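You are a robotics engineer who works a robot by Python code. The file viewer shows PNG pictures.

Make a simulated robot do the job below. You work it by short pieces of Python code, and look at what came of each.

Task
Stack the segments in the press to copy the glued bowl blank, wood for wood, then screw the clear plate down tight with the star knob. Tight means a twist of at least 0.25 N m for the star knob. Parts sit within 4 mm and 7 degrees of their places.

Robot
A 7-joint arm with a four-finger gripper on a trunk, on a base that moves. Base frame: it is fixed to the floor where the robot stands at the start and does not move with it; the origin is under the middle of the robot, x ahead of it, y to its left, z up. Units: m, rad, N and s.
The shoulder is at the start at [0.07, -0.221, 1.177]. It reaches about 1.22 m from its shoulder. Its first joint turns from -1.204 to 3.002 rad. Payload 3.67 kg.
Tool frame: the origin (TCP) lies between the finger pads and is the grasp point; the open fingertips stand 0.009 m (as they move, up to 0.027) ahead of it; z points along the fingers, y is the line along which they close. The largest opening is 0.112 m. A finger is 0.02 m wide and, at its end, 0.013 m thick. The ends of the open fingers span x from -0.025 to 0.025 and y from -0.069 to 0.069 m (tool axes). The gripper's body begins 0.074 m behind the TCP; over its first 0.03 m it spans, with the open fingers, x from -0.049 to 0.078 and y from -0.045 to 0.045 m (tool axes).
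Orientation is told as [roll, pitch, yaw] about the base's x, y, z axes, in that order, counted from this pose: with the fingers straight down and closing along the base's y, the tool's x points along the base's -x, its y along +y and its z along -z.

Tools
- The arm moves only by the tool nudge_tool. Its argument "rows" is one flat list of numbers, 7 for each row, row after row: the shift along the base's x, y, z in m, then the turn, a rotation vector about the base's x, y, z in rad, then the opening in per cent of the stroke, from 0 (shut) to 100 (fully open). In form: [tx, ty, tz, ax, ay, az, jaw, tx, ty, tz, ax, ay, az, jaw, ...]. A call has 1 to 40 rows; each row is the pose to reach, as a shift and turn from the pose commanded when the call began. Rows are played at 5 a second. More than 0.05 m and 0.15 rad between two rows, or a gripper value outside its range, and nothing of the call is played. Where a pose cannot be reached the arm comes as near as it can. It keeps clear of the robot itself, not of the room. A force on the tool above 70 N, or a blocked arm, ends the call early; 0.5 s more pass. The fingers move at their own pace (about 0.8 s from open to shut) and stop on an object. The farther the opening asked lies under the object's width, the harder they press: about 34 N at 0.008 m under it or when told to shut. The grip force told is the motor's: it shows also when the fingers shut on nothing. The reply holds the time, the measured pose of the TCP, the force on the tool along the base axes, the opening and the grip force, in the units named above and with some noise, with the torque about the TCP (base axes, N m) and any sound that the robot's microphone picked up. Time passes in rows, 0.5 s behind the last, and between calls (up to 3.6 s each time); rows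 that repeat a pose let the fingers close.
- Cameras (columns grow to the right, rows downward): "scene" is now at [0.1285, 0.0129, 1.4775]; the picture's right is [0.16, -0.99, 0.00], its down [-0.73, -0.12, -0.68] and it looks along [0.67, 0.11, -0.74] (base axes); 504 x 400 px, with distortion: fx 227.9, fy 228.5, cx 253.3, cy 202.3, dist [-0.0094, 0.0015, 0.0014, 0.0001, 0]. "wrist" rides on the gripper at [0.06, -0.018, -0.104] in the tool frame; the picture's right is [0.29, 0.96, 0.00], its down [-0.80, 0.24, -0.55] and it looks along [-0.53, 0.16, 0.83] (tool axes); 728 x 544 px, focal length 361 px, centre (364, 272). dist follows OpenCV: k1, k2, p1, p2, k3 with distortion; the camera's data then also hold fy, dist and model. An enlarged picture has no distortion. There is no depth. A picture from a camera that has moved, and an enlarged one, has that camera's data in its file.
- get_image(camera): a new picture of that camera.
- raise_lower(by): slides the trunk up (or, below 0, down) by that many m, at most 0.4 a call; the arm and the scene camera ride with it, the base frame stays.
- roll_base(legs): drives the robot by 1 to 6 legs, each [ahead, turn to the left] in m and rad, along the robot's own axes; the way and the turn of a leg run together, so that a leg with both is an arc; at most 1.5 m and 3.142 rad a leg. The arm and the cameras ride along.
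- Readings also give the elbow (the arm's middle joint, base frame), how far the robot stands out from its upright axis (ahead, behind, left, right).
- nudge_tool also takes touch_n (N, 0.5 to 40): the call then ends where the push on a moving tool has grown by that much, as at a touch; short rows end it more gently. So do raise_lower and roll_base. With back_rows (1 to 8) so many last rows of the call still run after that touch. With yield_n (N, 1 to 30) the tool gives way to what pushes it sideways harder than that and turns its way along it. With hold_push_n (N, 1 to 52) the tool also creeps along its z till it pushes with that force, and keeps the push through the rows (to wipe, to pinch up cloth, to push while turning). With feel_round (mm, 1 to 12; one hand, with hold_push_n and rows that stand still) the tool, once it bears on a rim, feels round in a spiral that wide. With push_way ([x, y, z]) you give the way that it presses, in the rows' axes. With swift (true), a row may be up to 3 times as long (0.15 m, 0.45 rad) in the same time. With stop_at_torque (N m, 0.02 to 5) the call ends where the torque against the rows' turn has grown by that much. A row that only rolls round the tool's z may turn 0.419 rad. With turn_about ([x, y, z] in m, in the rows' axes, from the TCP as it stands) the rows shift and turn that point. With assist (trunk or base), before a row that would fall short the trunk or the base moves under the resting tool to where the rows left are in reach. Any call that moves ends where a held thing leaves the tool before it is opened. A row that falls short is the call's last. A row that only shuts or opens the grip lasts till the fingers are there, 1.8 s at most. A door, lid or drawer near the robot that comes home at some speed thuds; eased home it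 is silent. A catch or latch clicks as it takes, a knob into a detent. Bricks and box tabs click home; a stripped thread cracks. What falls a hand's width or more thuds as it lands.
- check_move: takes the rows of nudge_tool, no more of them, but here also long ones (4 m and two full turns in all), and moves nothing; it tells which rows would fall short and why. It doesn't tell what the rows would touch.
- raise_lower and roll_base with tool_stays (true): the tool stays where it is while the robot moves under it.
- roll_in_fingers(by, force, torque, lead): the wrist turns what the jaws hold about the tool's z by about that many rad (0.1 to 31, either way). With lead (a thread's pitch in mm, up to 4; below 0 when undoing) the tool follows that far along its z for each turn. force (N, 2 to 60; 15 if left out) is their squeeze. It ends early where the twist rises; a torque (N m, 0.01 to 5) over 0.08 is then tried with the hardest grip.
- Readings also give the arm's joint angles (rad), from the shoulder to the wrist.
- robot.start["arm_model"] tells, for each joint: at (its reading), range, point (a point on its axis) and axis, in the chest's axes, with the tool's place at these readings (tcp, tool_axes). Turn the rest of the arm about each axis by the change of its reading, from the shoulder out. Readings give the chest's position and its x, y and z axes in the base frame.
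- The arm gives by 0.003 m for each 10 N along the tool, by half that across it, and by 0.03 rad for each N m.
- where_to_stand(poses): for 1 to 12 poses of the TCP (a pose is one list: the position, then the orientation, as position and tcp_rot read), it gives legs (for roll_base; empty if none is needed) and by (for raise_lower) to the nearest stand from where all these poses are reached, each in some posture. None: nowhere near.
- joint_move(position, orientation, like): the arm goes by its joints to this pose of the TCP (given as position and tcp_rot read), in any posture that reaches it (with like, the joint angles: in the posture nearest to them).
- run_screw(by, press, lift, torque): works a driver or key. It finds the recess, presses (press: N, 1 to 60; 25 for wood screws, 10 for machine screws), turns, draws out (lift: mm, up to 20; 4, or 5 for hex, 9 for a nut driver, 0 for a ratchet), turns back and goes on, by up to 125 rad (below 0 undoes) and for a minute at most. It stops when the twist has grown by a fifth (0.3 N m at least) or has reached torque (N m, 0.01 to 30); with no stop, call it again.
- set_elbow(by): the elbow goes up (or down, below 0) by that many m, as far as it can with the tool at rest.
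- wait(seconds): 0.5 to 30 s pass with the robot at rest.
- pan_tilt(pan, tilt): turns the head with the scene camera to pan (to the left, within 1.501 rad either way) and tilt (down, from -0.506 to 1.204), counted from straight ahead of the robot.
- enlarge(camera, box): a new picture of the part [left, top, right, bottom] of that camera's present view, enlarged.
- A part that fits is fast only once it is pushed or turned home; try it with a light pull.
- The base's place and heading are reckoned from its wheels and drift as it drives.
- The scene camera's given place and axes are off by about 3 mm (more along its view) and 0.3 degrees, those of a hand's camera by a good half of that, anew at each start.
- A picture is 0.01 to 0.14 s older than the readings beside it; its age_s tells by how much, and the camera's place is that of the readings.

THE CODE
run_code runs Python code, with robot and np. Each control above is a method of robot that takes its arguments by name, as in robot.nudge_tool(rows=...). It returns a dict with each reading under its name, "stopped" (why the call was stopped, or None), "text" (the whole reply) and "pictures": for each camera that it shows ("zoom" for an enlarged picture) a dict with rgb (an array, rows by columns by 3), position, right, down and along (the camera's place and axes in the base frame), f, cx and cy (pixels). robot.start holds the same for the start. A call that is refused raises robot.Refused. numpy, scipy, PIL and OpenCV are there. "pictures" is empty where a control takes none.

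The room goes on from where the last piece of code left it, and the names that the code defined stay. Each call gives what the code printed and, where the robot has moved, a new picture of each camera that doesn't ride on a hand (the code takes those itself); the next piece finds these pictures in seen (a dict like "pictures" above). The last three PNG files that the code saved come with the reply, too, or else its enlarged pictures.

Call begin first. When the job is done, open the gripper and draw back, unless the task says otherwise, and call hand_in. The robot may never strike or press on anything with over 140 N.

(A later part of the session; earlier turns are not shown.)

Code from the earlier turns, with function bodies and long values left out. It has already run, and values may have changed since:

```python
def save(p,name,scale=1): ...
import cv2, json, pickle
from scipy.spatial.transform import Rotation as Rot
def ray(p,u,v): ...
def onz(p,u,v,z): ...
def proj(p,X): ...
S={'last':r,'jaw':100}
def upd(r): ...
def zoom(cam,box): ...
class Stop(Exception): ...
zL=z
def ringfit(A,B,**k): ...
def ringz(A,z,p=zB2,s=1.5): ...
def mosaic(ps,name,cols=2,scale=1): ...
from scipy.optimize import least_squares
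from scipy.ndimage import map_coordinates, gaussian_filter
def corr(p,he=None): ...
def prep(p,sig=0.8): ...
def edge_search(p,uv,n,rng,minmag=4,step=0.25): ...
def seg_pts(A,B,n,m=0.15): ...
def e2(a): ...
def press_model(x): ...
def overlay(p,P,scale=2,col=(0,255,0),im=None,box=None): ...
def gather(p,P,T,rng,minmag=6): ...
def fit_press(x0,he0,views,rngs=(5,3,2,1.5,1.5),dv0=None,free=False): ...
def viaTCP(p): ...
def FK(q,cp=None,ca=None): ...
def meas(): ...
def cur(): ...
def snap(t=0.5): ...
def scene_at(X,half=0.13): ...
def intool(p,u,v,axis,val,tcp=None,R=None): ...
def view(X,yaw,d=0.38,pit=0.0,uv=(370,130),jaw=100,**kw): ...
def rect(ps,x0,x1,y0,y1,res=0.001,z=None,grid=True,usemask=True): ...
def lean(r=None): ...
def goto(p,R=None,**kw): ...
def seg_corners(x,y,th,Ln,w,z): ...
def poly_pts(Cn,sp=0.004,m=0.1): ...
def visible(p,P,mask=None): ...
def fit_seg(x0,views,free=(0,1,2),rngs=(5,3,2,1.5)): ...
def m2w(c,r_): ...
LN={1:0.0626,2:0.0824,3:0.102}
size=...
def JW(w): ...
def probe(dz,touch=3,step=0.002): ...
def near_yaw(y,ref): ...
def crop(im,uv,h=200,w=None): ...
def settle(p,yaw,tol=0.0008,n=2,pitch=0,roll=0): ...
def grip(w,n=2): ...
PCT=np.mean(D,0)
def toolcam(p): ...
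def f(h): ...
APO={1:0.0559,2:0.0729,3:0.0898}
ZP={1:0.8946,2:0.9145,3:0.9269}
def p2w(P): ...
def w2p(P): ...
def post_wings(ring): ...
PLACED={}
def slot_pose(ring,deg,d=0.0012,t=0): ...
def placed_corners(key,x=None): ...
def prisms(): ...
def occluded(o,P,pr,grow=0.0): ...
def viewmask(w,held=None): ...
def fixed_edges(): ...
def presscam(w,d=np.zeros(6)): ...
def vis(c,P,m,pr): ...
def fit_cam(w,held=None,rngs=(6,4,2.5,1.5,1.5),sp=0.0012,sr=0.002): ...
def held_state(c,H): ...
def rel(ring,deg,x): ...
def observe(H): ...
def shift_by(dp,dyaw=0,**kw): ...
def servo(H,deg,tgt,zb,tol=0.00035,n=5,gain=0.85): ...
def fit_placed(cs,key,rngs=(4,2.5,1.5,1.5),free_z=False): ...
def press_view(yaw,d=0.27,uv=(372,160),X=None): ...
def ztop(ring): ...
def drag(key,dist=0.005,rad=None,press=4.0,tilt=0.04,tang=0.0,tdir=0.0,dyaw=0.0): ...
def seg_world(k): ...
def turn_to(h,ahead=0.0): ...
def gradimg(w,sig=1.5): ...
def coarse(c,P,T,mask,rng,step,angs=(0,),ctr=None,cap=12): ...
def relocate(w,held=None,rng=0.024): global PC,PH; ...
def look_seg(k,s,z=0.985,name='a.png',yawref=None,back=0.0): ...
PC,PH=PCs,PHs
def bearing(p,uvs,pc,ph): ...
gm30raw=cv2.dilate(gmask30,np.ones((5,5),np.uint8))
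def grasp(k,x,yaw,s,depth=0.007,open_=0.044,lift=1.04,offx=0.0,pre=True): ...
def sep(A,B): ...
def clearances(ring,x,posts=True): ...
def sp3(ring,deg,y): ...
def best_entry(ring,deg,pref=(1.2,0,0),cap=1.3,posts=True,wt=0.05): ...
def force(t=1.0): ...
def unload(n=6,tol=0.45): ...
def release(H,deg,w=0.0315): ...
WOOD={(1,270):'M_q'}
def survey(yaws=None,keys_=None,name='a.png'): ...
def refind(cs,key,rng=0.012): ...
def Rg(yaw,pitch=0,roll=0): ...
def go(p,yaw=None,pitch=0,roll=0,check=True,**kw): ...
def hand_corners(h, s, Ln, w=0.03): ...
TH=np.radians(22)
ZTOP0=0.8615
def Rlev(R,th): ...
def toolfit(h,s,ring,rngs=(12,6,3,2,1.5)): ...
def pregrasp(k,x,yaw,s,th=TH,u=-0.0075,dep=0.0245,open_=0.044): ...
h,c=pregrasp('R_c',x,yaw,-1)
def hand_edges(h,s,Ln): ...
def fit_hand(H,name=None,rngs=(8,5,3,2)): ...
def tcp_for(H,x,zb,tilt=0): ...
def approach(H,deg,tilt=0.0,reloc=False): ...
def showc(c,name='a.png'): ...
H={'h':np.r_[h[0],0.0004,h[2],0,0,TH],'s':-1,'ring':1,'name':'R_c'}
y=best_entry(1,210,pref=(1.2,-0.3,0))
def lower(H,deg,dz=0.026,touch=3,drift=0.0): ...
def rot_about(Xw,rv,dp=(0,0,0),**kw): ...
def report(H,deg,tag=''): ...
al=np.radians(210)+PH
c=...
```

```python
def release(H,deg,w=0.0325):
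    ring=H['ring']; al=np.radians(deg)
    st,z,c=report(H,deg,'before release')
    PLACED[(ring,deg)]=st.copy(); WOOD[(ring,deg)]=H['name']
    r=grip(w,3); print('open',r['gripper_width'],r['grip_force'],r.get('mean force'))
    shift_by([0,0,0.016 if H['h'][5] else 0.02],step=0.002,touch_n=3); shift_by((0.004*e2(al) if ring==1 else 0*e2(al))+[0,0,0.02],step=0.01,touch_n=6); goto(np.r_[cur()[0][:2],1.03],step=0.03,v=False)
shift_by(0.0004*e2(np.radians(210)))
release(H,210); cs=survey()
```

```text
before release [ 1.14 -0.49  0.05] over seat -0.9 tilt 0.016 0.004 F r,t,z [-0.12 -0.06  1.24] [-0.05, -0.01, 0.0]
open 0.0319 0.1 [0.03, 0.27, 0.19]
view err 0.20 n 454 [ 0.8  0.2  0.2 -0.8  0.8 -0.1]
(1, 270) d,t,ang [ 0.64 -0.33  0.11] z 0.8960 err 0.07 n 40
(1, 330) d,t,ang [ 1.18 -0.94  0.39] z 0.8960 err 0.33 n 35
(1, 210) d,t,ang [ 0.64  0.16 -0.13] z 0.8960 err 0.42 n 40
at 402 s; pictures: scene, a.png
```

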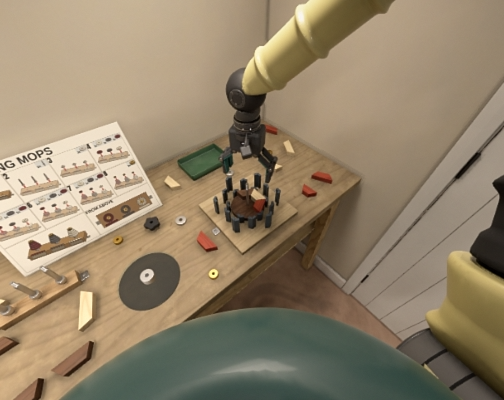

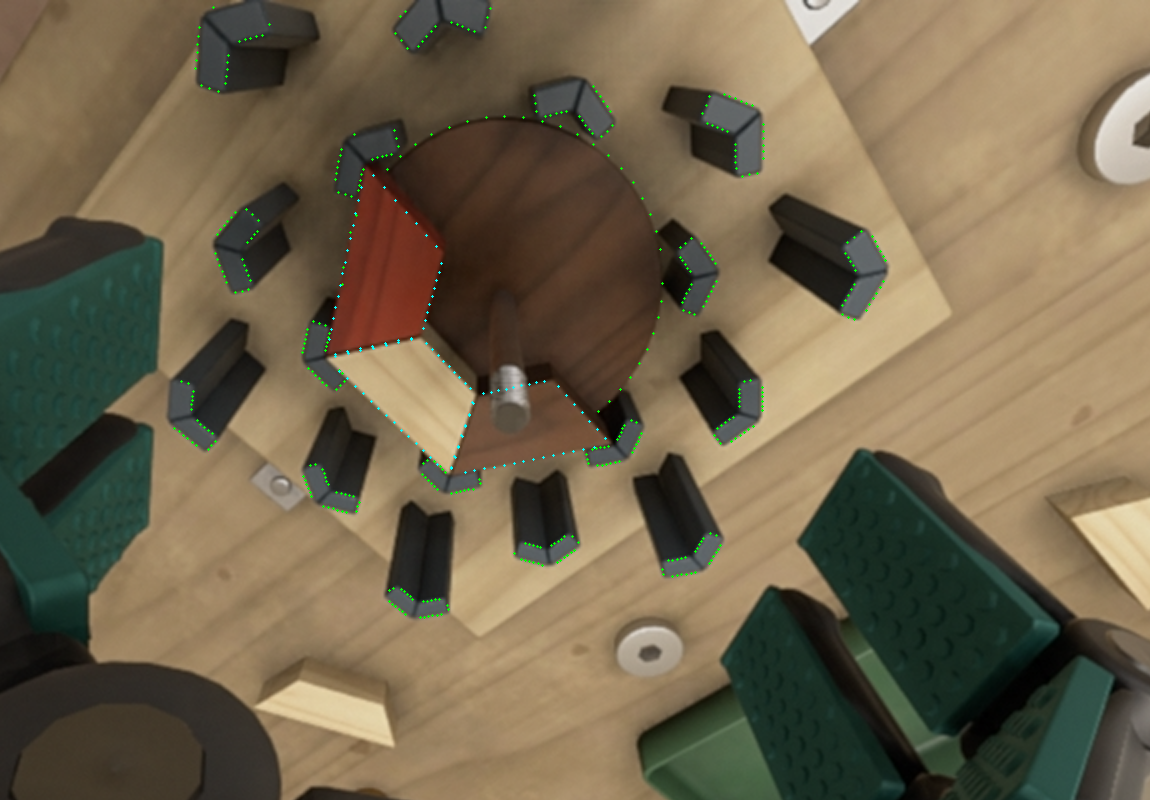

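```python
b=onz(zL,345/2,392/2,0.872); o,d=ray(zL,277/2,308/2); t=((b-o)[:2]@d[:2])/(d[:2]@d[:2]); print('mandrel',b,o+t*d)
def tcp_for(H,x,zb,tilt=0):
    yaw=near_yaw(x[2]+PH-H['s']*np.pi/2,0.45); R=Rg(yaw,H['h'][5],-H['s']*tilt)
    B=hand_corners(H['h'],H['s'],LN[H['ring']])[4:].mean(0)
    return p2w([x[0],x[1],zb])[0]-R@B,yaw,-H['s']*tilt
STANCE={}
def to_left():
    global PC,PH
    go([0.66,0.0,1.09],0.3,v=False,step=0.03); STANCE['B']=(PC.copy(),PH); turn_to(0.195)
    PC,PH=STANCE.get('A',(np.array([0.6687,-0.0213]),0.012)); upd(robot.pan_tilt(pan=0.3,tilt=0.8))
def to_right(h=-0.5):
    global PC,PH
    pc,Rc=cur(); goto([0.70,0.62,1.09],Rc,v=False,step=0.03); STANCE['A']=(PC.copy(),PH); turn_to(h); PC,PH=STANCE['B']; upd(robot.pan_tilt(pan=-0.2,tilt=0.85))
to_left()
x,yaw,w=look_seg('W_l',1,z=1.01,yawref=1.6)
```

```text
mandrel [0.8049 0.6339 0.872 ] [0.8055 0.6333 0.9553]
base [0.1621, 0.3633, 0.227] None elbow [0.6452, 0.0115, 1.5127] lean 0.0007
W_l [ 0.7139  0.6865 -3.111 ] shift [-1.8 -0.2 -0. ] score 7.1/5.1 err 0.23 37 L,w [0.0631 0.0294] 
 q [2.168, 0.063, 1.045, 1.785, -1.002, -1.054, 0.023] elbow [0.7091, 0.2586, 1.4506] lean 0.0002
at 413 s; pictures: scene, a.png
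```

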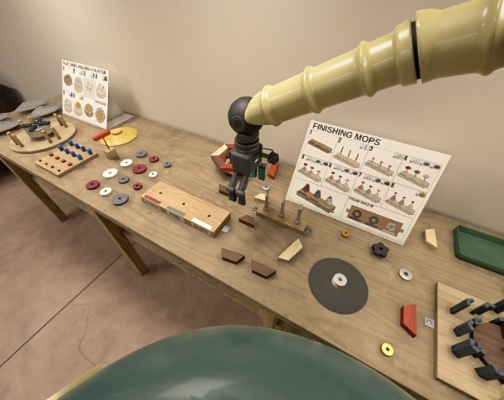

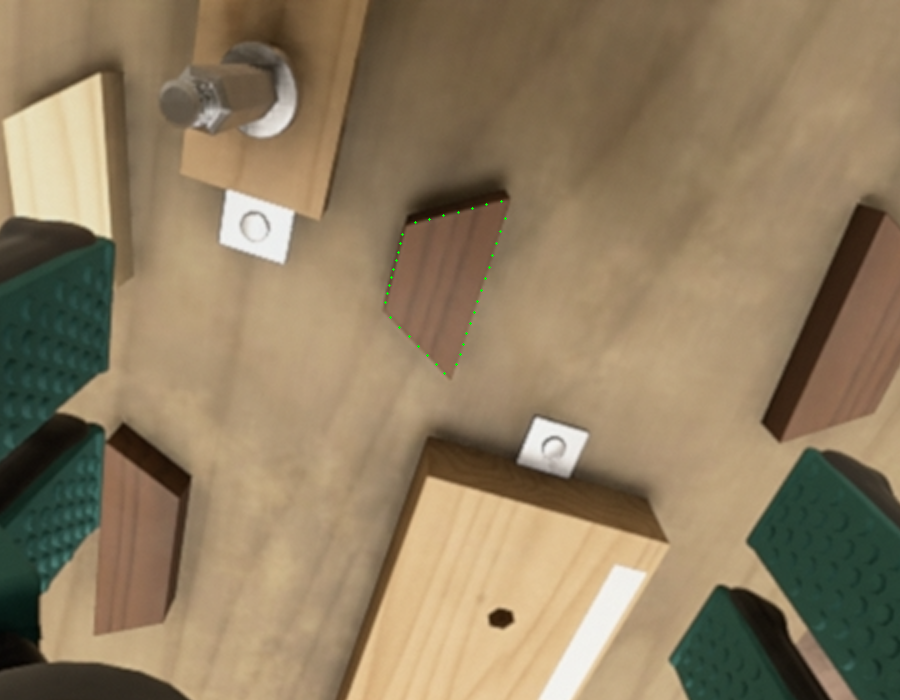

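```python
def pick(k,x,yaw,s,th=TH,u=-0.0075,dep=0.0245,open_=0.042,lift=1.05,gw=0.022):
    grip(open_,1)
    h,c=pregrasp(k,x,yaw,s,th,u,dep,open_)
    z0=meas()[0][2]; r=grip(gw); print('w',r['gripper_width'],'g',r['grip_force'],r['force'])
    if not 0.028<r['gripper_width']<0.0315: raise Stop('bad grip')
    H={'h':np.array([h[0],0.0004,(z0+r['position'][2])/2-ZTOP0-0.0005,0,0,th]),'s':s,'ring':size[k],'name':k}
    xy=cur()[0][:2]; goto([xy[0],xy[1],0.925],step=0.012,v=False); upd(robot.wait(seconds=0.5)); fit_hand(H,'b.png')
    if lift: goto([xy[0],xy[1],lift],step=0.03,v=False)
    return H
H=pick('W_l',x,yaw,1)
to_right()
y=best_entry(1,150,pref=(1.1,-0.2,0))
approach(H,150,0.035,reloc=True)
st,z,c=servo(H,150,sp3(1,150,y),ztop(1)+0.003,tol=0.0003); showc(c); save(scene_at(meas()[0],0.09),'c.png',2)
```

```text
pre-grip [-7.5  0.7 24.2 -0.5] err 0.21
w 0.0299 g 30.0 [-0.3, -0.3, 0.2]
in hand [-5.94 -0.61 20.62 -2.26 -1.57] err 0.09 n 45
base [0.1612, 0.3615, -0.538] None elbow [0.4591, -0.049, 1.5053] lean 0.0003
entry d,t,ang [ 1.53 -0.22 -0.13] clear [ 0.93 25.56 48.97  0.93]
q [2.363, 0.377, 0.845, 2.114, -1.162, -1.326, -0.227] elbow [0.335, -0.1916, 1.5071]
press [ 0.6628 -0.029 ] -0.0035 score 9.8/1.5 err 0.26 n 308
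  high [-2.18  2.26  0.33] 0.9350 0.28 306
  servo [-0.6  -0.71 -0.29] zb 0.9021 err 0.31 n 188 F [-0.02, 0.14, 0.48]
  servo [ 1.69 -0.93 -0.26] zb 0.8987 err 0.30 n 189 F [-0.64, 0.14, -0.11]
  servo [ 1.61  0.37 -0.26] zb 0.8995 err 0.30 n 190 F [-0.11, 0.45, 0.21]
  servo [ 1.34 -0.45 -0.27] zb 0.8989 err 0.34 n 188 F [-0.06, 0.68, -0.07]
  servo [ 1.4  -0.45 -0.28] zb 0.8989 err 0.31 n 186 F [0.1, 0.04, -0.24]
at 441 s; pictures: scene, b.png, a.png, c.png
```

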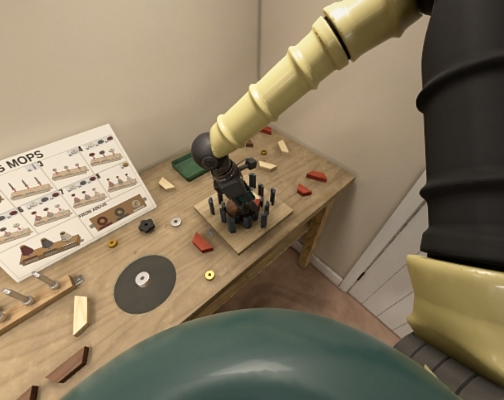

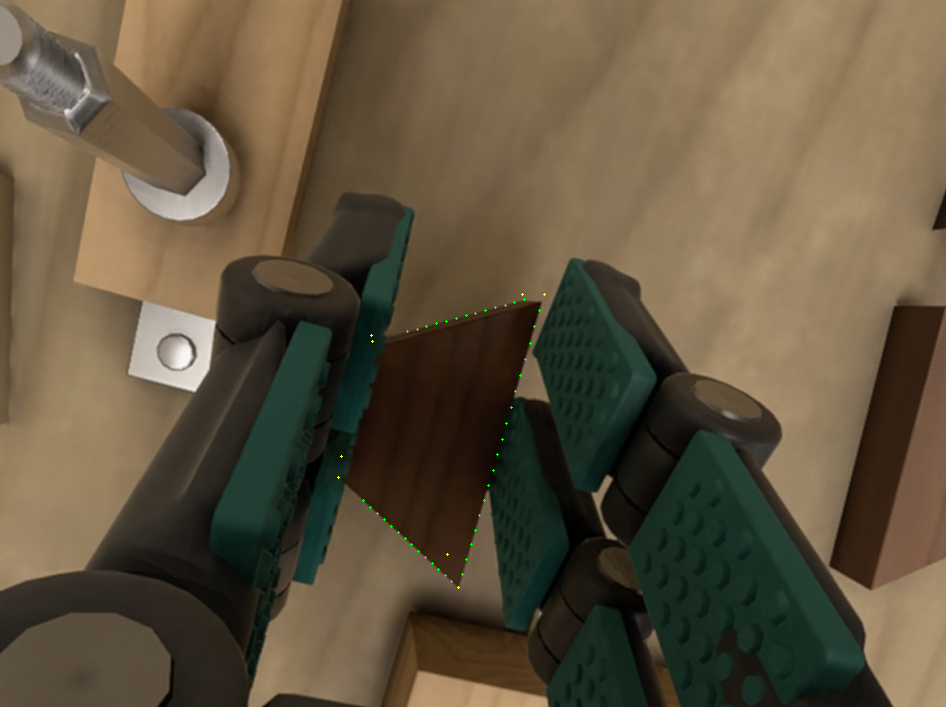

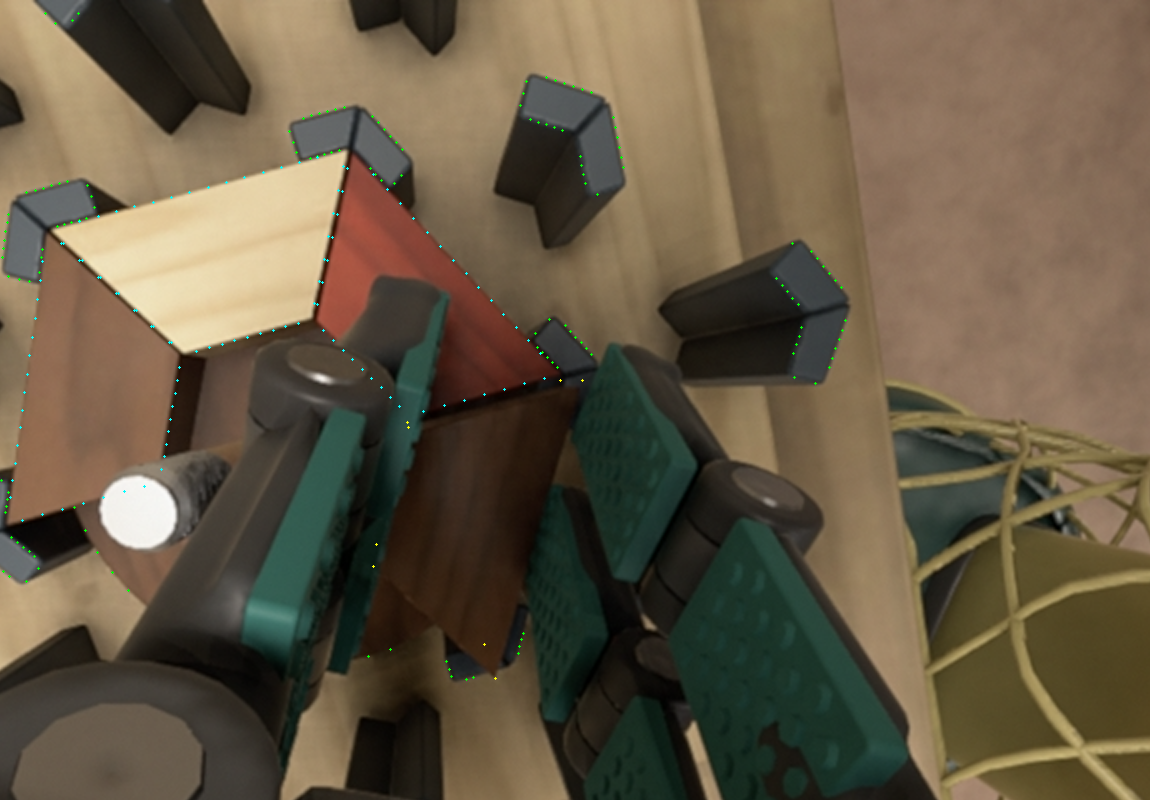

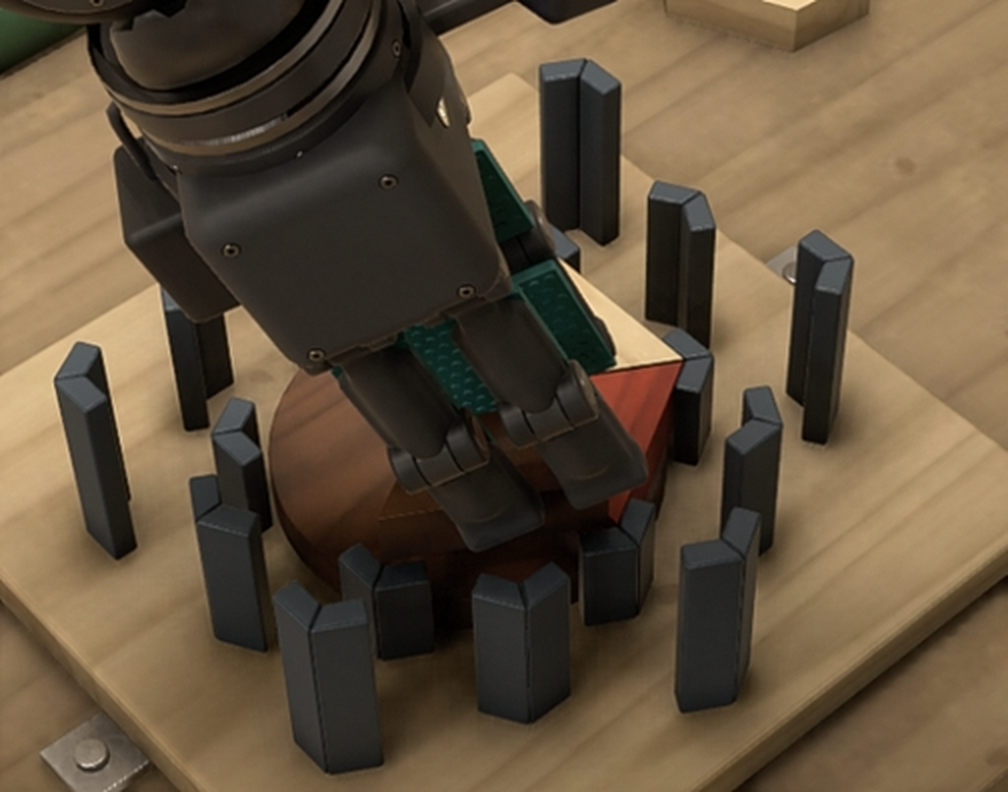

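```python
def hand_edges(h,s,Ln):
    C=hand_corners(h,s,Ln); P=[];T=[]
    def add(A,B,n,m0,m1):
        t=np.linspace(m0,m1,n)[:,None]; P.append(A+t*(B-A)); T.append(np.tile((B-A)/np.linalg.norm(B-A),(n,1)))
    m0,m1=(0.2,0.92) if s<0 else (0.06,0.8)
    nn=np.cross(C[3]-C[0],C[4]-C[0]); nn*=np.sign(nn@(C[0]-C.mean(0)))
    if nn@(PCT-C[0])>0: add(C[4],C[7],14,m0,m1)
    else: add(C[0],C[3],14,m0,m1)
    add(C[1],C[2],14,m0,m1)
    if s<0: add(C[3],C[2],14,0.05,0.95)
    else: add(C[0],C[1],18,0.05,0.95)
    return np.vstack(P),np.vstack(T)
shift_by([0,0,0.004])
H['h']=np.array([-0.0075,0.0004,0.0237,0,0,TH]); upd(robot.wait(seconds=0.5)); fit_hand(H,'b.png',rngs=(5,3,2))
st,z,c=servo(H,150,sp3(1,150,y),ztop(1)+0.003,tol=0.0003)
st,z,c=lower(H,150,drift=0.02); showc(c)
```

```text
in hand [-7.02  0.1  23.2  -1.81 -0.12] err 0.19 n 46
  servo [ 0.89 -1.2  -0.27] zb 0.8999 err 0.26 n 191 F [0.14, 0.48, -0.11]
  servo [ 0.97  0.17 -0.29] zb 0.8997 err 0.26 n 200 F [-0.37, -0.34, 0.09]
  servo [ 1.87 -0.29 -0.26] zb 0.8987 err 0.29 n 199 F [0.31, 0.14, 0.28]
  servo [ 1.89 -0.33 -0.27] zb 0.8987 err 0.25 n 197 F [-0.05, 0.34, 0.5]
  servo [ 1.86 -0.31 -0.26] zb 0.8987 err 0.27 n 195 F [0.02, -0.42, -0.22]
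  servo [ 1.12 -0.28 -0.29] zb 0.8986 err 0.28 n 199 F [-0.08, 0.14, -0.17]
t 453.4 p [ 0.6233 -0.0142  0.9188] rot [-0.04   0.385  1.022] F [-0.4, 0.2, 0.0] T [0.01, 0.0, 0.01] w 0.0299 g 30.0 stop: stopped in row 26: the force on the tool changed by as much as was asked; the commanded pose now lies on the row's line, as far along as the tool got
lowered [ 1.71 -0.63 -0.28] bottom over seat -0.0 mm F r,t,z [-0.01 -0.1   0.61] [0.05, -0.01, 0.0]
at 454 s; pictures: scene, b.png, a.png
```

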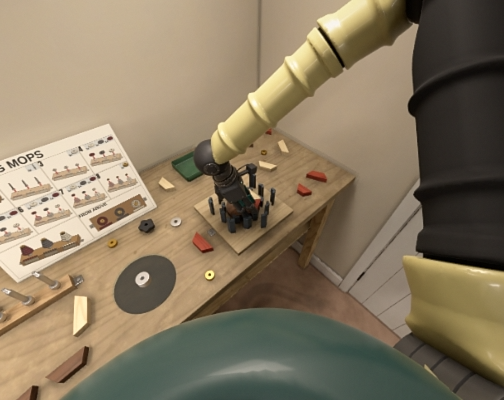

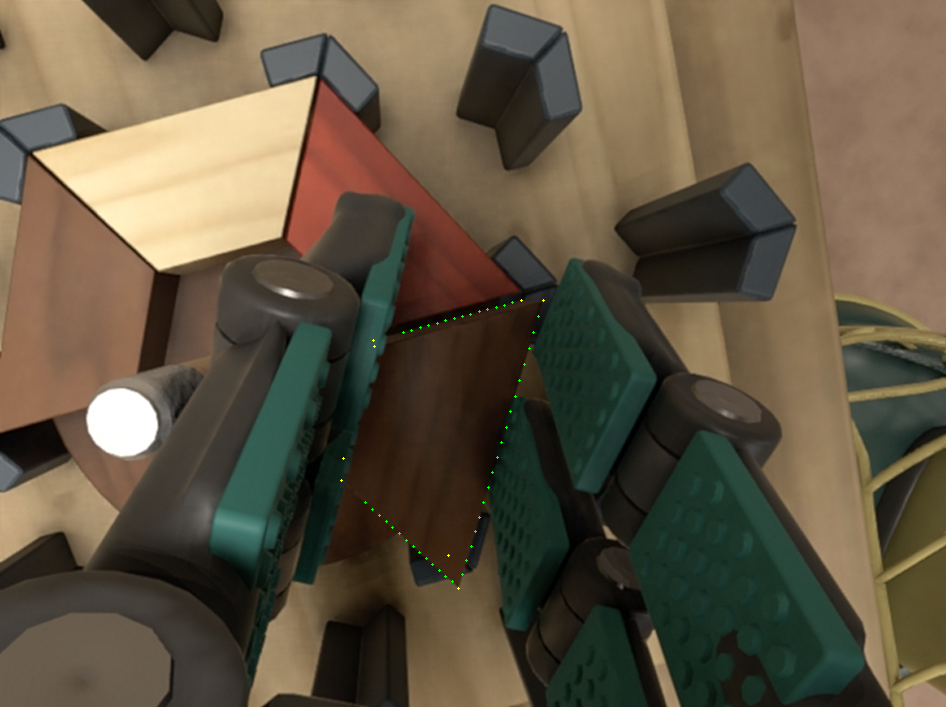

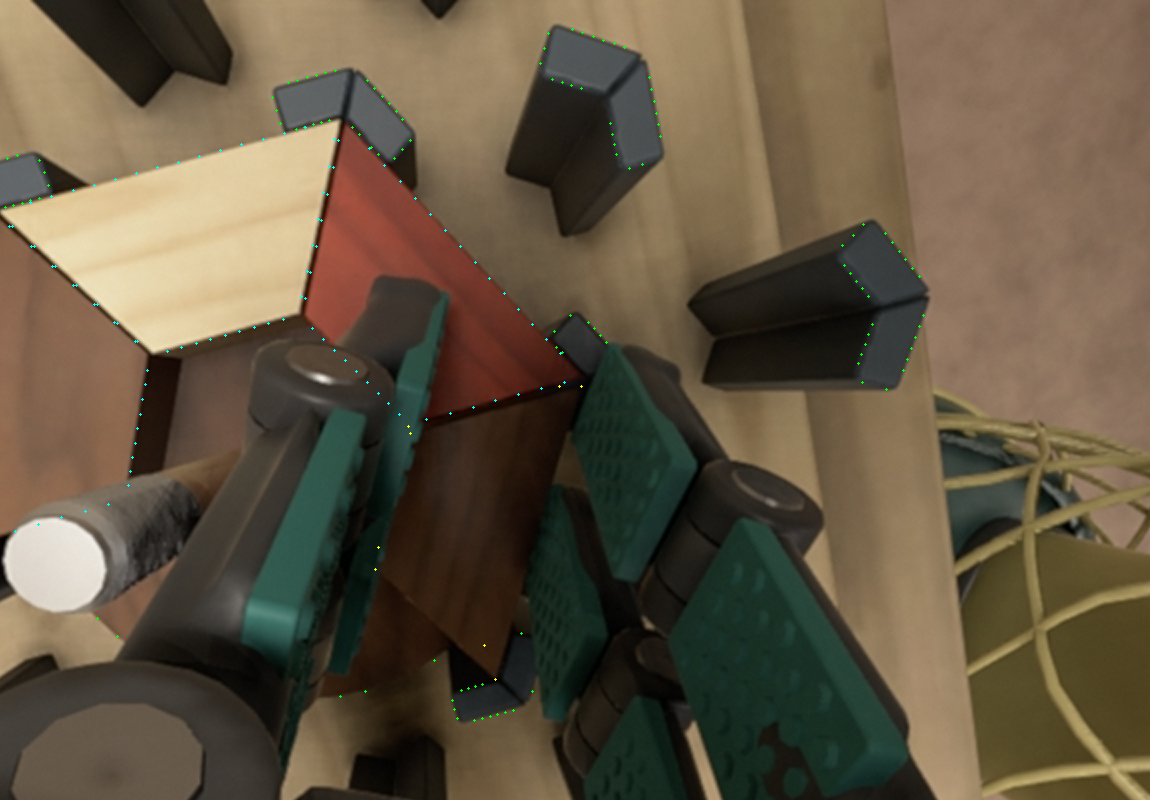

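```python
def finish(H,deg,want=(0.8,0,0),tilt=0.012,n=5,tol=0.3):
    ring=H['ring']; al=np.radians(deg)+PH; st,z,c=report(H,deg,' seat')
    for i in range(n):
        r_=rel(ring,deg,st); F=c['F']; dt=np.clip(tilt-c['tilt'],-0.02,0.02) if abs(c['tilt']-tilt)>0.006 else 0
        dr=r_[0]-want[0]-max(0,c['tilt']+dt)*18; dtn=want[1]-r_[1]; da=np.radians(want[2]-r_[2])
        if abs(F[0])>1.0 and F[0]*dr<0: dr=0
        if abs(F[1])>1.0 and F[1]*dtn<0: dtn=0
        if dt==0 and abs(dr)<tol and abs(dtn)<tol and abs(da)<0.008: break
        dz=(F[2]-0.8)/4000 if F[2]>1.6 else 0
        X=p2w(c['C'][4:6].mean(0))[0]
        rot_about(X,dt*e2(al+np.pi/2)+[0,0,da if abs(da)>0.006 else 0],0.9e-3*(np.clip(dr,-1,1)*e2(al)+np.clip(dtn,-1,1)*e2(al+np.pi/2))+[0,0,dz],astep=0.01,step=0.0005)
        st,z,c=report(H,deg,' adj')
    for i in range(4):
        F=force(); 
        if np.abs(F[:2]).max()<0.6 and F[2]<2.5: break
        print('  unload',F); d=np.where(np.abs(F)>0.45,F/7000,0); d[2]=(F[2]-1)/3500 if F[2]>2 else 0
        pc,Rc=cur(); goto(pc+d,Rc,v=False)
    if F[2]<0.3: shift_by([0,0,-0.0015],step=0.0003,touch_n=1.0,ok=True)
finish(H,150,(0.7,0.3,0)); release(H,150); cs=survey()
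```

```text
seat [ 1.72 -0.62 -0.29] over seat 0.0 tilt 0.039 0.002 F r,t,z [-0.06  0.32  0.9 ] [0.04, -0.01, 0.02]
 adj [ 0.74  0.7  -0.19] over seat -0.3 tilt 0.018 -0.004 F r,t,z [-0.74  0.1   0.15] [0.01, 0.04, 0.03]
 adj [ 0.98 -0.03 -0.21] over seat -0.3 tilt 0.016 -0.002 F r,t,z [0.04 0.28 0.1 ] [0.0, 0.06, 0.01]
 adj [ 1.04 -0.04 -0.2 ] over seat -0.4 tilt 0.016 -0.001 F r,t,z [ 0.48 -0.35  2.1 ] [-0.03, 0.03, 0.01]
 adj [ 1.18  0.05 -0.22] over seat -0.3 tilt 0.017 -0.003 F r,t,z [ 0.3  -0.42  1.03] [0.0, 0.0, -0.02]
before release [ 1.2   0.13 -0.21] over seat -0.3 tilt 0.017 -0.002 F r,t,z [ 0.02 -0.43  0.92] [-0.02, 0.02, 0.03]
open 0.0327 0.1 [-0.62, 0.31, 0.33]
view err 0.20 n 461 [-0.9  1.2  1.4 -1.7 -0.4 -0.9]
(1, 270) d,t,ang [ 0.39 -0.23  0.09] z 0.8960 err 0.06 n 40
(1, 330) d,t,ang [ 0.52 -1.48  1.68] z 0.8960 err 0.34 n 38
(1, 210) d,t,ang [0.62 0.87 0.29] z 0.8960 err 0.26 n 40
(1, 150) d,t,ang [ 0.85  0.82 -1.39] z 0.8960 err 0.30 n 40
at 467 s; pictures: scene, a.png
```

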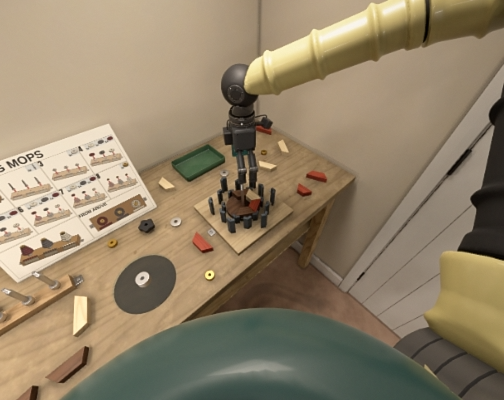

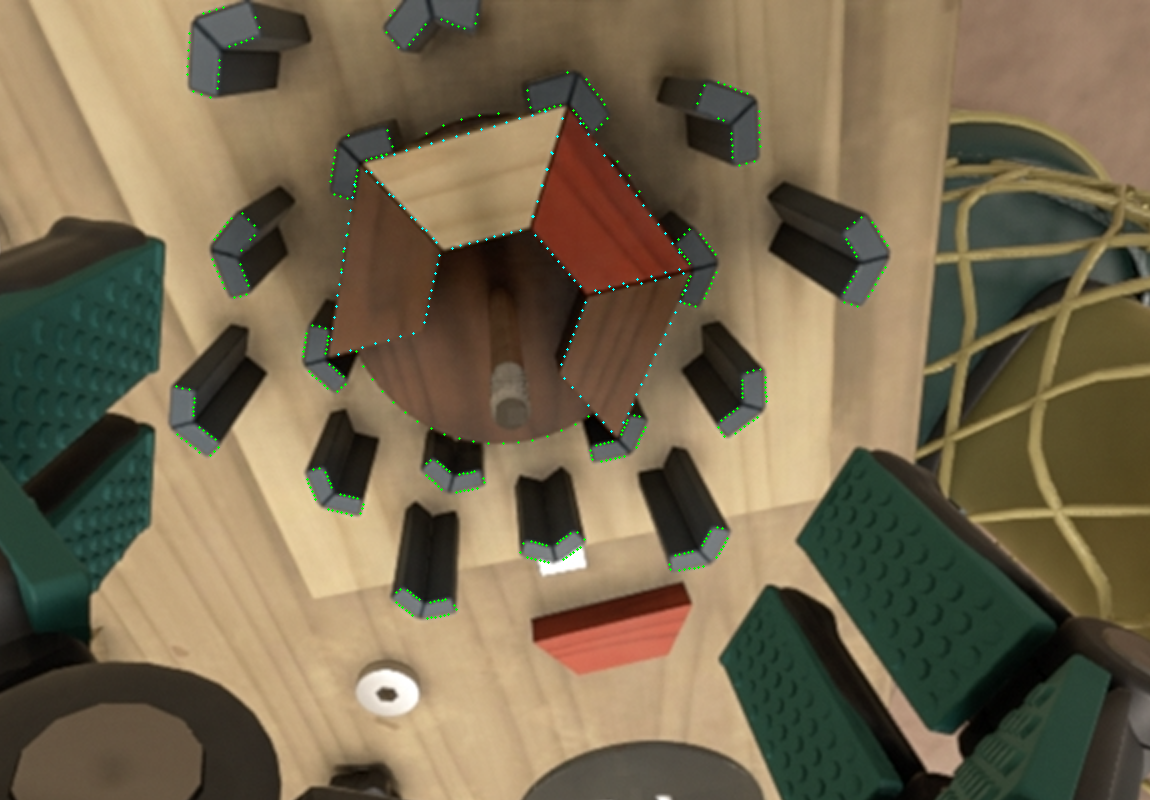

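```python
def gather_in(c,P,T,ctr,rng_m=0.002):
    im=c['sm']; uv=proj(c,P); N=np.stack([T[:,1],-T[:,0],0*T[:,0]],1); N*=np.sign(((P-ctr)*N).sum(1))[:,None]
    t=proj(c,P+T*1e-4)-uv; t/=np.linalg.norm(t,axis=1)[:,None]; n=np.stack([-t[:,1],t[:,0]],1); dn=((proj(c,P+N*1e-3)-uv)*n).sum(1); n*=np.sign(dn)[:,None]
    R_=np.median(abs(dn))*rng_m*1000; ts=np.arange(-R_-3,R_+3,0.25); prof=0
    for o in(-2,-1,0,1,2):
        q=uv[:,None]+ts[None,:,None]*n[:,None]+o*t[:,None]; prof=prof+np.stack([map_coordinates(im[:,:,k],[q[...,1],q[...,0]],order=1,mode='nearest') for k in range(3)],-1)/5
    g=np.linalg.norm(prof[:,8:]-prof[:,:-8],axis=-1); tt=ts[4:-4]; off=np.zeros(len(P)); ok=np.zeros(len(P),bool)
    for i in range(len(P)):
        gi=g[i]; thr=max(5,0.3*gi.max()); pk=np.where((gi[1:-1]>=gi[:-2])&(gi[1:-1]>gi[2:])&(gi[1:-1]>thr))[0]
        if len(pk):
            j=pk[0]+1; a,b,c_=gi[j-1:j+2]; off[i]=tt[j]+0.25*0.5*(a-c_)/min(a-2*b+c_,-1e-6); ok[i]=True
    return uv+off[:,None]*n,n,ok
def zoomcam(c,box):
    z=zoom('wrist',box); z['w']=c['w']; cz=presscam(z,c['d']); cz['sm']=prep(z,0.9)
    u,v=np.meshgrid(np.arange(728),np.arange(544)); U=((u-z['cx'])/z['f']*361+364).astype(np.float32); W=((v-z['cy'])/z['f']*361+272).astype(np.float32)
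    cz['mask']=cv2.remap(c['mask'],U,W,cv2.INTER_NEAREST); cz['P']=c['P']; return cz
def fit_placed2(cs,key,rngs=(0.0022,0.0014,0.001),free_z=False):
    x=np.r_[PLACED[key],ztop(key[0])]; x0=x.copy(); nf=4 if free_z else 3
    cor=lambda x: seg_corners(x[0],x[1],x[2],LN[key[0]],0.03,x[3])
    for rng in rngs:
        PLACED[key]=x[:3].copy(); pr=prisms(); P,T=poly_pts(cor(x)); ob=[]
        for c in cs:
            v=vis(c,P,c['mask'],pr); q,n,ok=gather_in(c,P,T,cor(x).mean(0),rng); ob.append((q,n,ok&v))
        def f(y):
            xx=x.copy(); xx[:nf]=y; P,_=poly_pts(cor(xx))
            return np.concatenate([((proj(c,P[ok])-q[ok])*n[ok]).sum(1) for c,(q,n,ok) in zip(cs,ob) if ok.any()]+[(xx-x0)[:3]/[0.002,0.002,0.05]])
        s=least_squares(f,x[:nf],x_scale=0.01,loss='cauchy',f_scale=0.8,max_nfev=15); x[:nf]=s.x
    PLACED[key]=x[:3].copy()
    print(key,WOOD.get(key),'d,t,ang',rel(key[0],key[1],x),'z %.4f'%x[3],'err %.2f n %d'%(np.median(abs(s.fun)),len(s.fun))); return x
def survey(yaws=None,keys_=None,name='a.png',free_z=False):
    yaws=[S['yaw']] if yaws is None else yaws
    top=max(k[0] for k in PLACED); cs=[]
    for y in yaws:
        c=press_view(y,X=np.r_[PC,ztop(top)-0.011],d=0.27+0.012*(top-1)); uv=proj(c,np.array([APO[top]*1.2*e2(a)+[0,0,ztop(top)] for a in np.arange(12)*np.pi/6]))
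        lo=np.maximum(uv.min(0),0); hi=uv.max(0); cs.append(zoomcam(c,[lo[0],lo[1],hi[0],hi[1]]))
    for k in (keys_ or [k for k in PLACED if k[0]==top]): fit_placed2(cs,k,free_z=free_z)
    im=None
    for k in PLACED:
        if k[0]==top: im=overlay(cs[0],poly_pts(placed_corners(k))[0],1.6,(0,255,255),im)
    save({'rgb':im},name); return cs
cs=survey([1.05,-0.5,2.6],free_z=True)
for c in cs:
    for k in PLACED: fit_placed2([c],k)
for k in PLACED: fit_placed2(cs,k)
```

```text
view err 0.21 n 457 [-0.2  1.1  1.6 -1.9  0.5 -1.1]
view err 0.21 n 465 [ 0.4 -0.2  0.6 -0.5  4.9  0.1]
view err 0.19 n 449 [-2.6 -0.8  1.6 -2.1  0.4 -1. ]
(1, 270) M_q d,t,ang [ 0.57 -0.33  0.14] z 0.8962 err 0.48 n 114
(1, 330) W_f d,t,ang [ 0.72 -0.76  0.8 ] z 0.8959 err 0.98 n 108
(1, 210) R_c d,t,ang [0.44 0.03 0.  ] z 0.8961 err 0.42 n 110
(1, 150) W_l d,t,ang [ 0.54  0.1  -0.24] z 0.8957 err 0.50 n 107
(1, 270) M_q d,t,ang [ 0.66 -0.39  0.11] z 0.8960 err 0.15 n 40
(1, 330) W_f d,t,ang [ 0.77 -0.87  1.12] z 0.8960 err 0.76 n 40
(1, 210) R_c d,t,ang [ 0.48 -0.1   0.19] z 0.8960 err 0.58 n 40
(1, 150) W_l d,t,ang [ 0.57  0.14 -0.28] z 0.8960 err 0.56 n 40
(1, 270) M_q d,t,ang [ 0.73 -0.06  0.01] z 0.8960 err 0.24 n 40
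(1, 330) W_f d,t,ang [ 0.72 -0.31  0.6 ] z 0.8960 err 0.26 n 34
(1, 210) R_c d,t,ang [ 0.49  0.12 -0.07] z 0.8960 err 0.32 n 40
(1, 150) W_l d,t,ang [ 0.59  0.21 -0.74] z 0.8960 err 0.62 n 40
(1, 270) M_q d,t,ang [ 0.45 -0.41  0.2 ] z 0.8960 err 0.18 n 40
(1, 330) W_f d,t,ang [ 0.95 -0.89  0.6 ] z 0.8960 err 0.61 n 40
(1, 210) R_c d,t,ang [0.34 0.04 0.02] z 0.8960 err 0.37 n 36
(1, 150) W_l d,t,ang [ 0.69  0.31 -0.29] z 0.8960 err 0.27 n 33
(1, 270) M_q d,t,ang [ 0.56 -0.34  0.12] z 0.8960 err 0.56 n 114
(1, 330) W_f d,t,ang [ 0.75 -0.75  0.81] z 0.8960 err 1.04 n 108
(1, 210) R_c d,t,ang [ 0.44  0.03 -0.01] z 0.8960 err 0.43 n 110
(1, 150) W_l d,t,ang [ 0.6   0.19 -0.36] z 0.8960 err 0.67 n 107
at 479 s; pictures: scene, a.png
```

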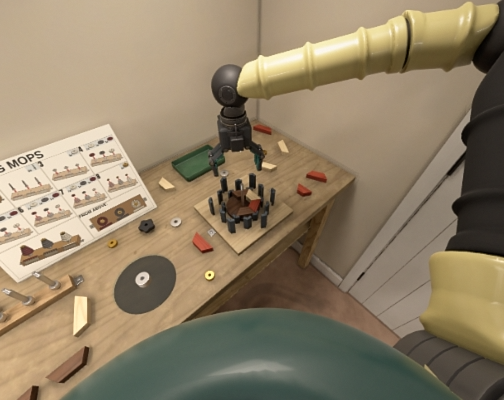

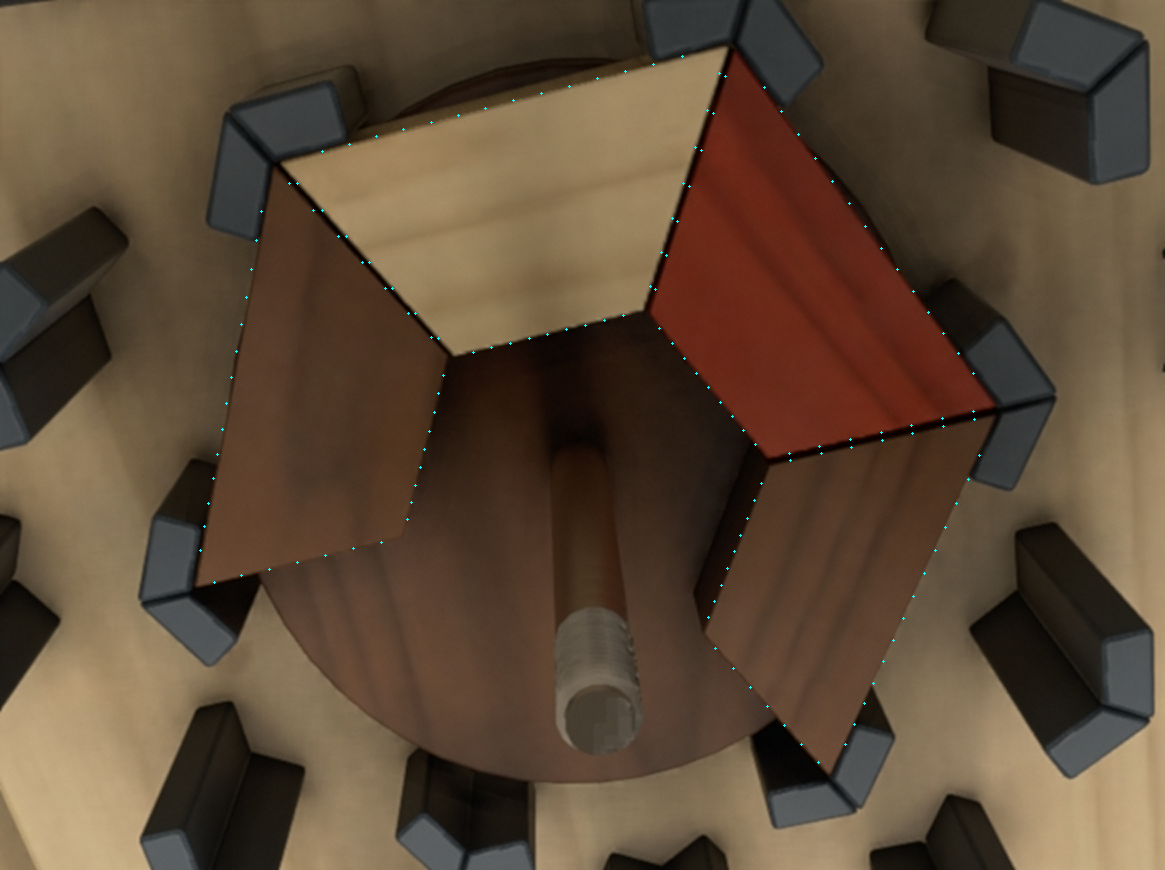

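```python
to_left()
x,yaw,w=look_seg('M_k',1,z=1.01,yawref=1.6)
c=corr(w); print(yaw)
```

```text
base [0.1642, 0.3606, 0.203] None elbow [0.6379, 0.016, 1.5118] lean 0.0009
M_k [ 0.8365  0.6961 -2.9908] shift [-1.7  0.6 -0.2] score 8.0/5.6 err 0.1 37 L,w [0.0631 0.03  ] 
 q [2.068, 0.049, 1.035, 1.506, -0.993, -1.168, -0.328] elbow [0.7295, 0.2603, 1.4042] lean 0.0002
1.7216209945313423
at 492 s; pictures: scene, a.png
```

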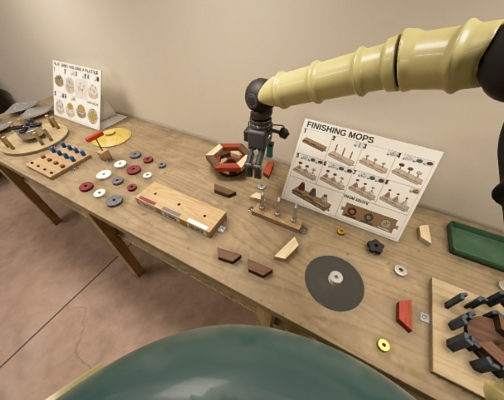

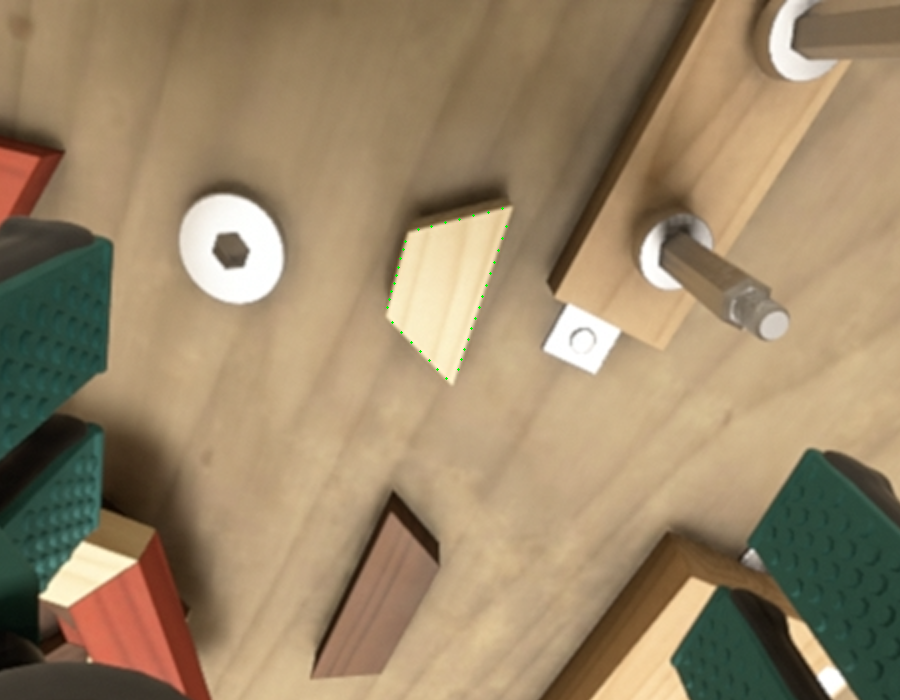

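```python
H=pick('M_k',x,yaw,1,open_=0.039)
to_right()
y=best_entry(1,90,pref=(1.1,0.0,0))
approach(H,90,0.035,reloc=True)
st,z,c=servo(H,90,sp3(1,90,y),ztop(1)+0.003,tol=0.0003)
st,z,c=lower(H,90,drift=0.02); showc(c)
```

```text
pre-grip [-9.2  1.  25.9  3.7] err 0.24
 pre-grip [-7.3  0.4 24.5  2.1] err 0.22
w 0.0301 g 30.9 [-0.8, -0.3, 1.3]
in hand [-6.94 -0.03 22.8  -2.61 -0.41] err 0.20 n 45
base [0.1585, 0.3639, -0.521] None elbow [0.4707, -0.0303, 1.511] lean 0.0003
entry d,t,ang [ 1.66 -0.27 -0.36] clear [ 0.96 49.47 25.55 25.67  0.96]
q [2.377, 0.267, 0.721, 1.904, -0.682, -1.285, 0.45] elbow [0.3797, -0.1459, 1.5199]
press [ 0.6615 -0.0322] -0.0063 score 9.6/1.6 err 0.25 n 312
  high [-3.16 -0.32 -0.  ] 0.9360 0.29 288
  servo [-0.11 -0.6  -0.03] zb 0.9014 err 0.36 n 179 F [0.03, 0.09, -0.7]
  servo [ 1.1   0.07 -0.01] zb 0.8991 err 0.36 n 176 F [-0.02, 0.57, -0.24]
  servo [ 1.41  0.03 -0.51] zb 0.8988 err 0.37 n 177 F [-0.07, 0.12, 0.14]
  servo [ 1.86 -0.8  -0.51] zb 0.8990 err 0.36 n 174 F [-0.12, -0.28, -0.25]
  servo [ 1.86 -0.82 -0.51] zb 0.8990 err 0.33 n 172 F [0.08, 0.21, -0.36]
  servo [ 1.48 -0.13 -0.52] zb 0.8998 err 0.37 n 178 F [-0.47, -0.15, -0.2]
t 527.5 p [0.6536 0.009  0.9197] rot [-0.034  0.388 -0.031] F [-0.1, -0.4, 1.4] T [0.05, -0.01, 0.01] w 0.0301 g 29.8 stop: stopped in row 25: the force on the tool changed by as much as was asked; the commanded pose now lies on the row's line, as far along as the tool got
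lowered [ 1.47  0.85 -0.4 ] bottom over seat 0.1 mm F r,t,z [-1.3  -0.57  0.91] [-0.05, -0.05, 0.03]
at 528 s; pictures: scene, b.png, a.png
```

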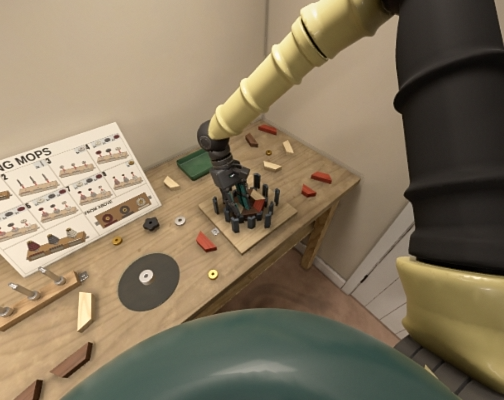

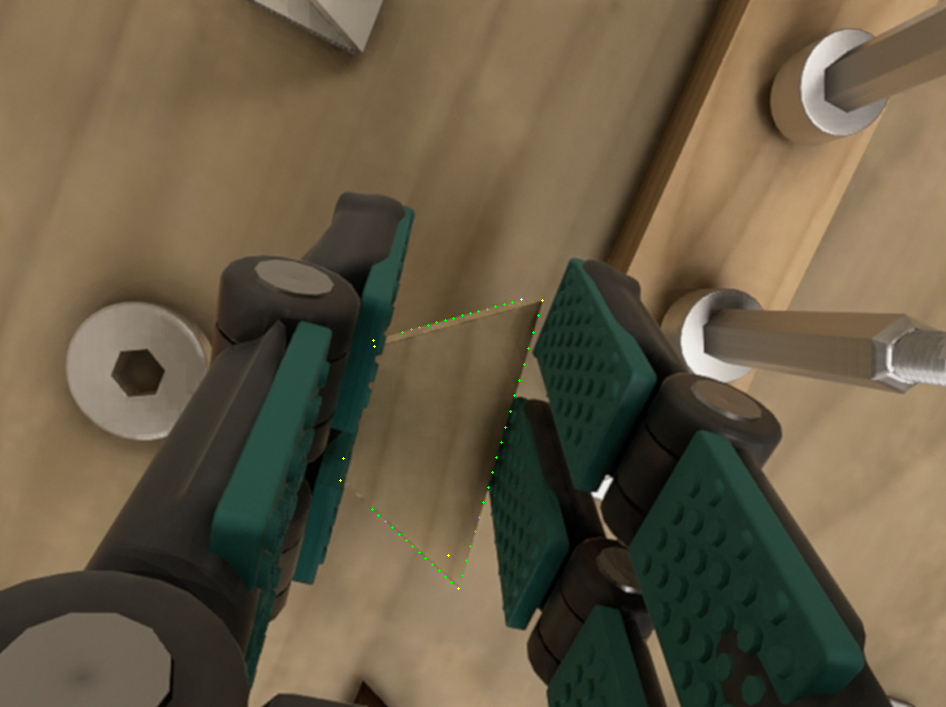

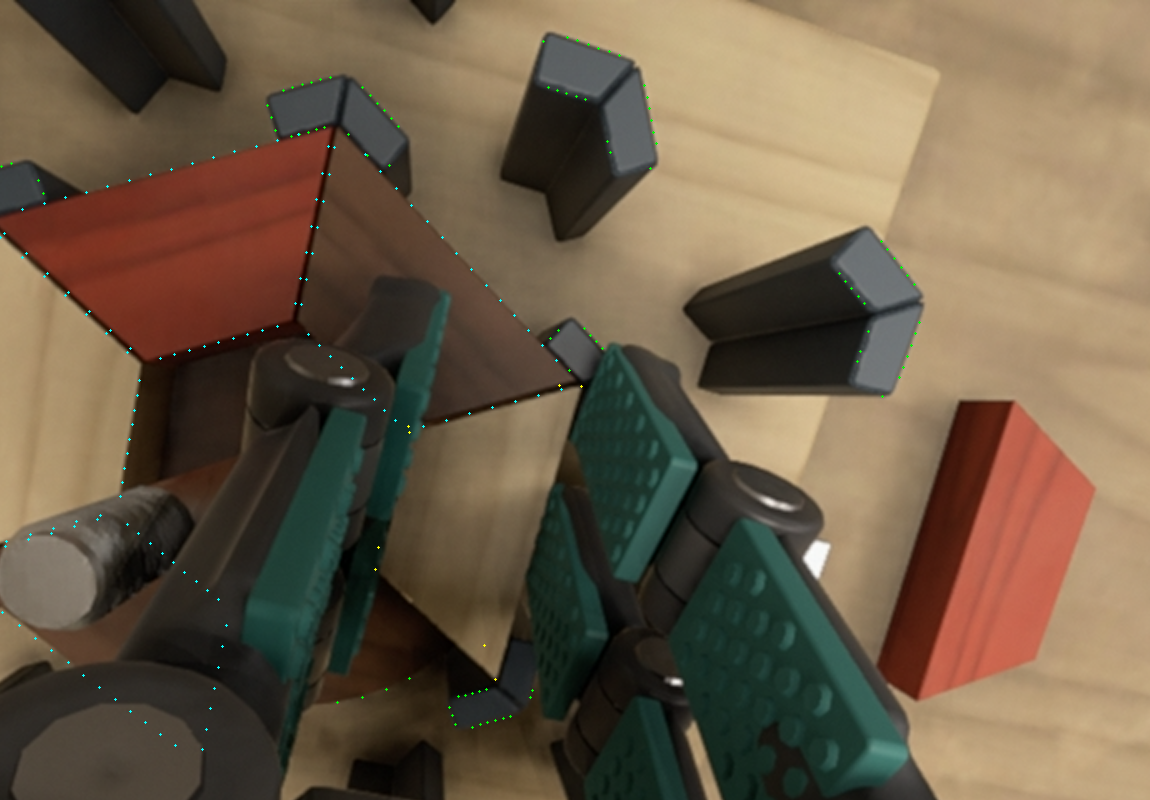

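```python
finish(H,90,(0.6,0.6,0)); release(H,90); cs=survey([0.0,1.6],name='c.png')
y=best_entry(1,30,pref=(1.1,0.0,0))
x,yaw,w=look_seg('R_h',-1,yawref=0.0)
```

```text
seat [ 1.44  0.85 -0.39] over seat 0.1 tilt 0.035 0.002 F r,t,z [-2.22 -1.07  1.01] [-0.01, -0.04, 0.07]
 adj [ 1.22  0.77 -0.37] over seat -0.1 tilt 0.017 0.001 F r,t,z [0.29 0.25 0.31] [0.02, 0.03, 0.0]
 adj [2.   0.04 0.12] over seat -0.2 tilt 0.017 0.000 F r,t,z [0.74 0.25 0.66] [0.02, 0.0, 0.01]
 adj [0.98 0.7  0.07] over seat 0.3 tilt 0.018 0.001 F r,t,z [-1.17 -0.54  0.36] [-0.03, 0.0, -0.04]
 adj [1.17 0.73 0.14] over seat -0.1 tilt 0.017 0.002 F r,t,z [-0.2   0.2  -0.12] [-0.01, -0.02, -0.05]
t 535.0 p [0.6541 0.0092 0.9175] rot [-0.019  0.385 -0.016] F [0.2, 1.0, 0.9] T [0.04, 0.02, 0.0] w 0.0301 g 29.9 stop: stopped in row 3: the force on the tool changed by as much as was asked; the commanded pose now lies on the row's line, as far along as the tool got
before release [1.17 0.08 0.12] over seat -0.2 tilt 0.017 0.002 F r,t,z [-0.2  -0.19  0.65] [0.01, -0.01, -0.01]
open 0.033 0.1 [-0.01, 0.0, -0.14]
view err 0.24 n 446 [ 0.2  0.6  2.2 -0.9  2.7 -2.1]
view err 0.20 n 465 [-1.5 -0.9  1.1 -0.9  0.5 -0.5]
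(1, 270) M_q d,t,ang [ 0.63 -0.3   0.12] z 0.8960 err 0.54 n 77
(1, 330) W_f d,t,ang [ 0.75 -0.7   0.57] z 0.8960 err 0.84 n 77
(1, 210) R_c d,t,ang [ 0.46 -0.09  0.15] z 0.8960 err 0.42 n 77
(1, 150) W_l d,t,ang [ 0.38  0.53 -0.  ] z 0.8960 err 0.56 n 73
(1, 90) M_k d,t,ang [ 0.51 -0.12  0.09] z 0.8960 err 0.46 n 71
entry d,t,ang [ 1.32 -0.18  0.01] clear [ 0.82 25.41  0.82 49.98 25.86  0.82]
R_h [ 0.5772 -0.2554 -1.536 ] shift [-0.7  1.2 -0.4] score 7.7/5.0 err 0.18 37 L,w [0.0625 0.0298] 
 q [2.447, 0.813, 0.468, 1.981, -1.138, -1.044, 0.159] elbow [0.159, -0.3125, 1.4369] lean 0.0005
at 551 s; pictures: scene, c.png, a.png
```

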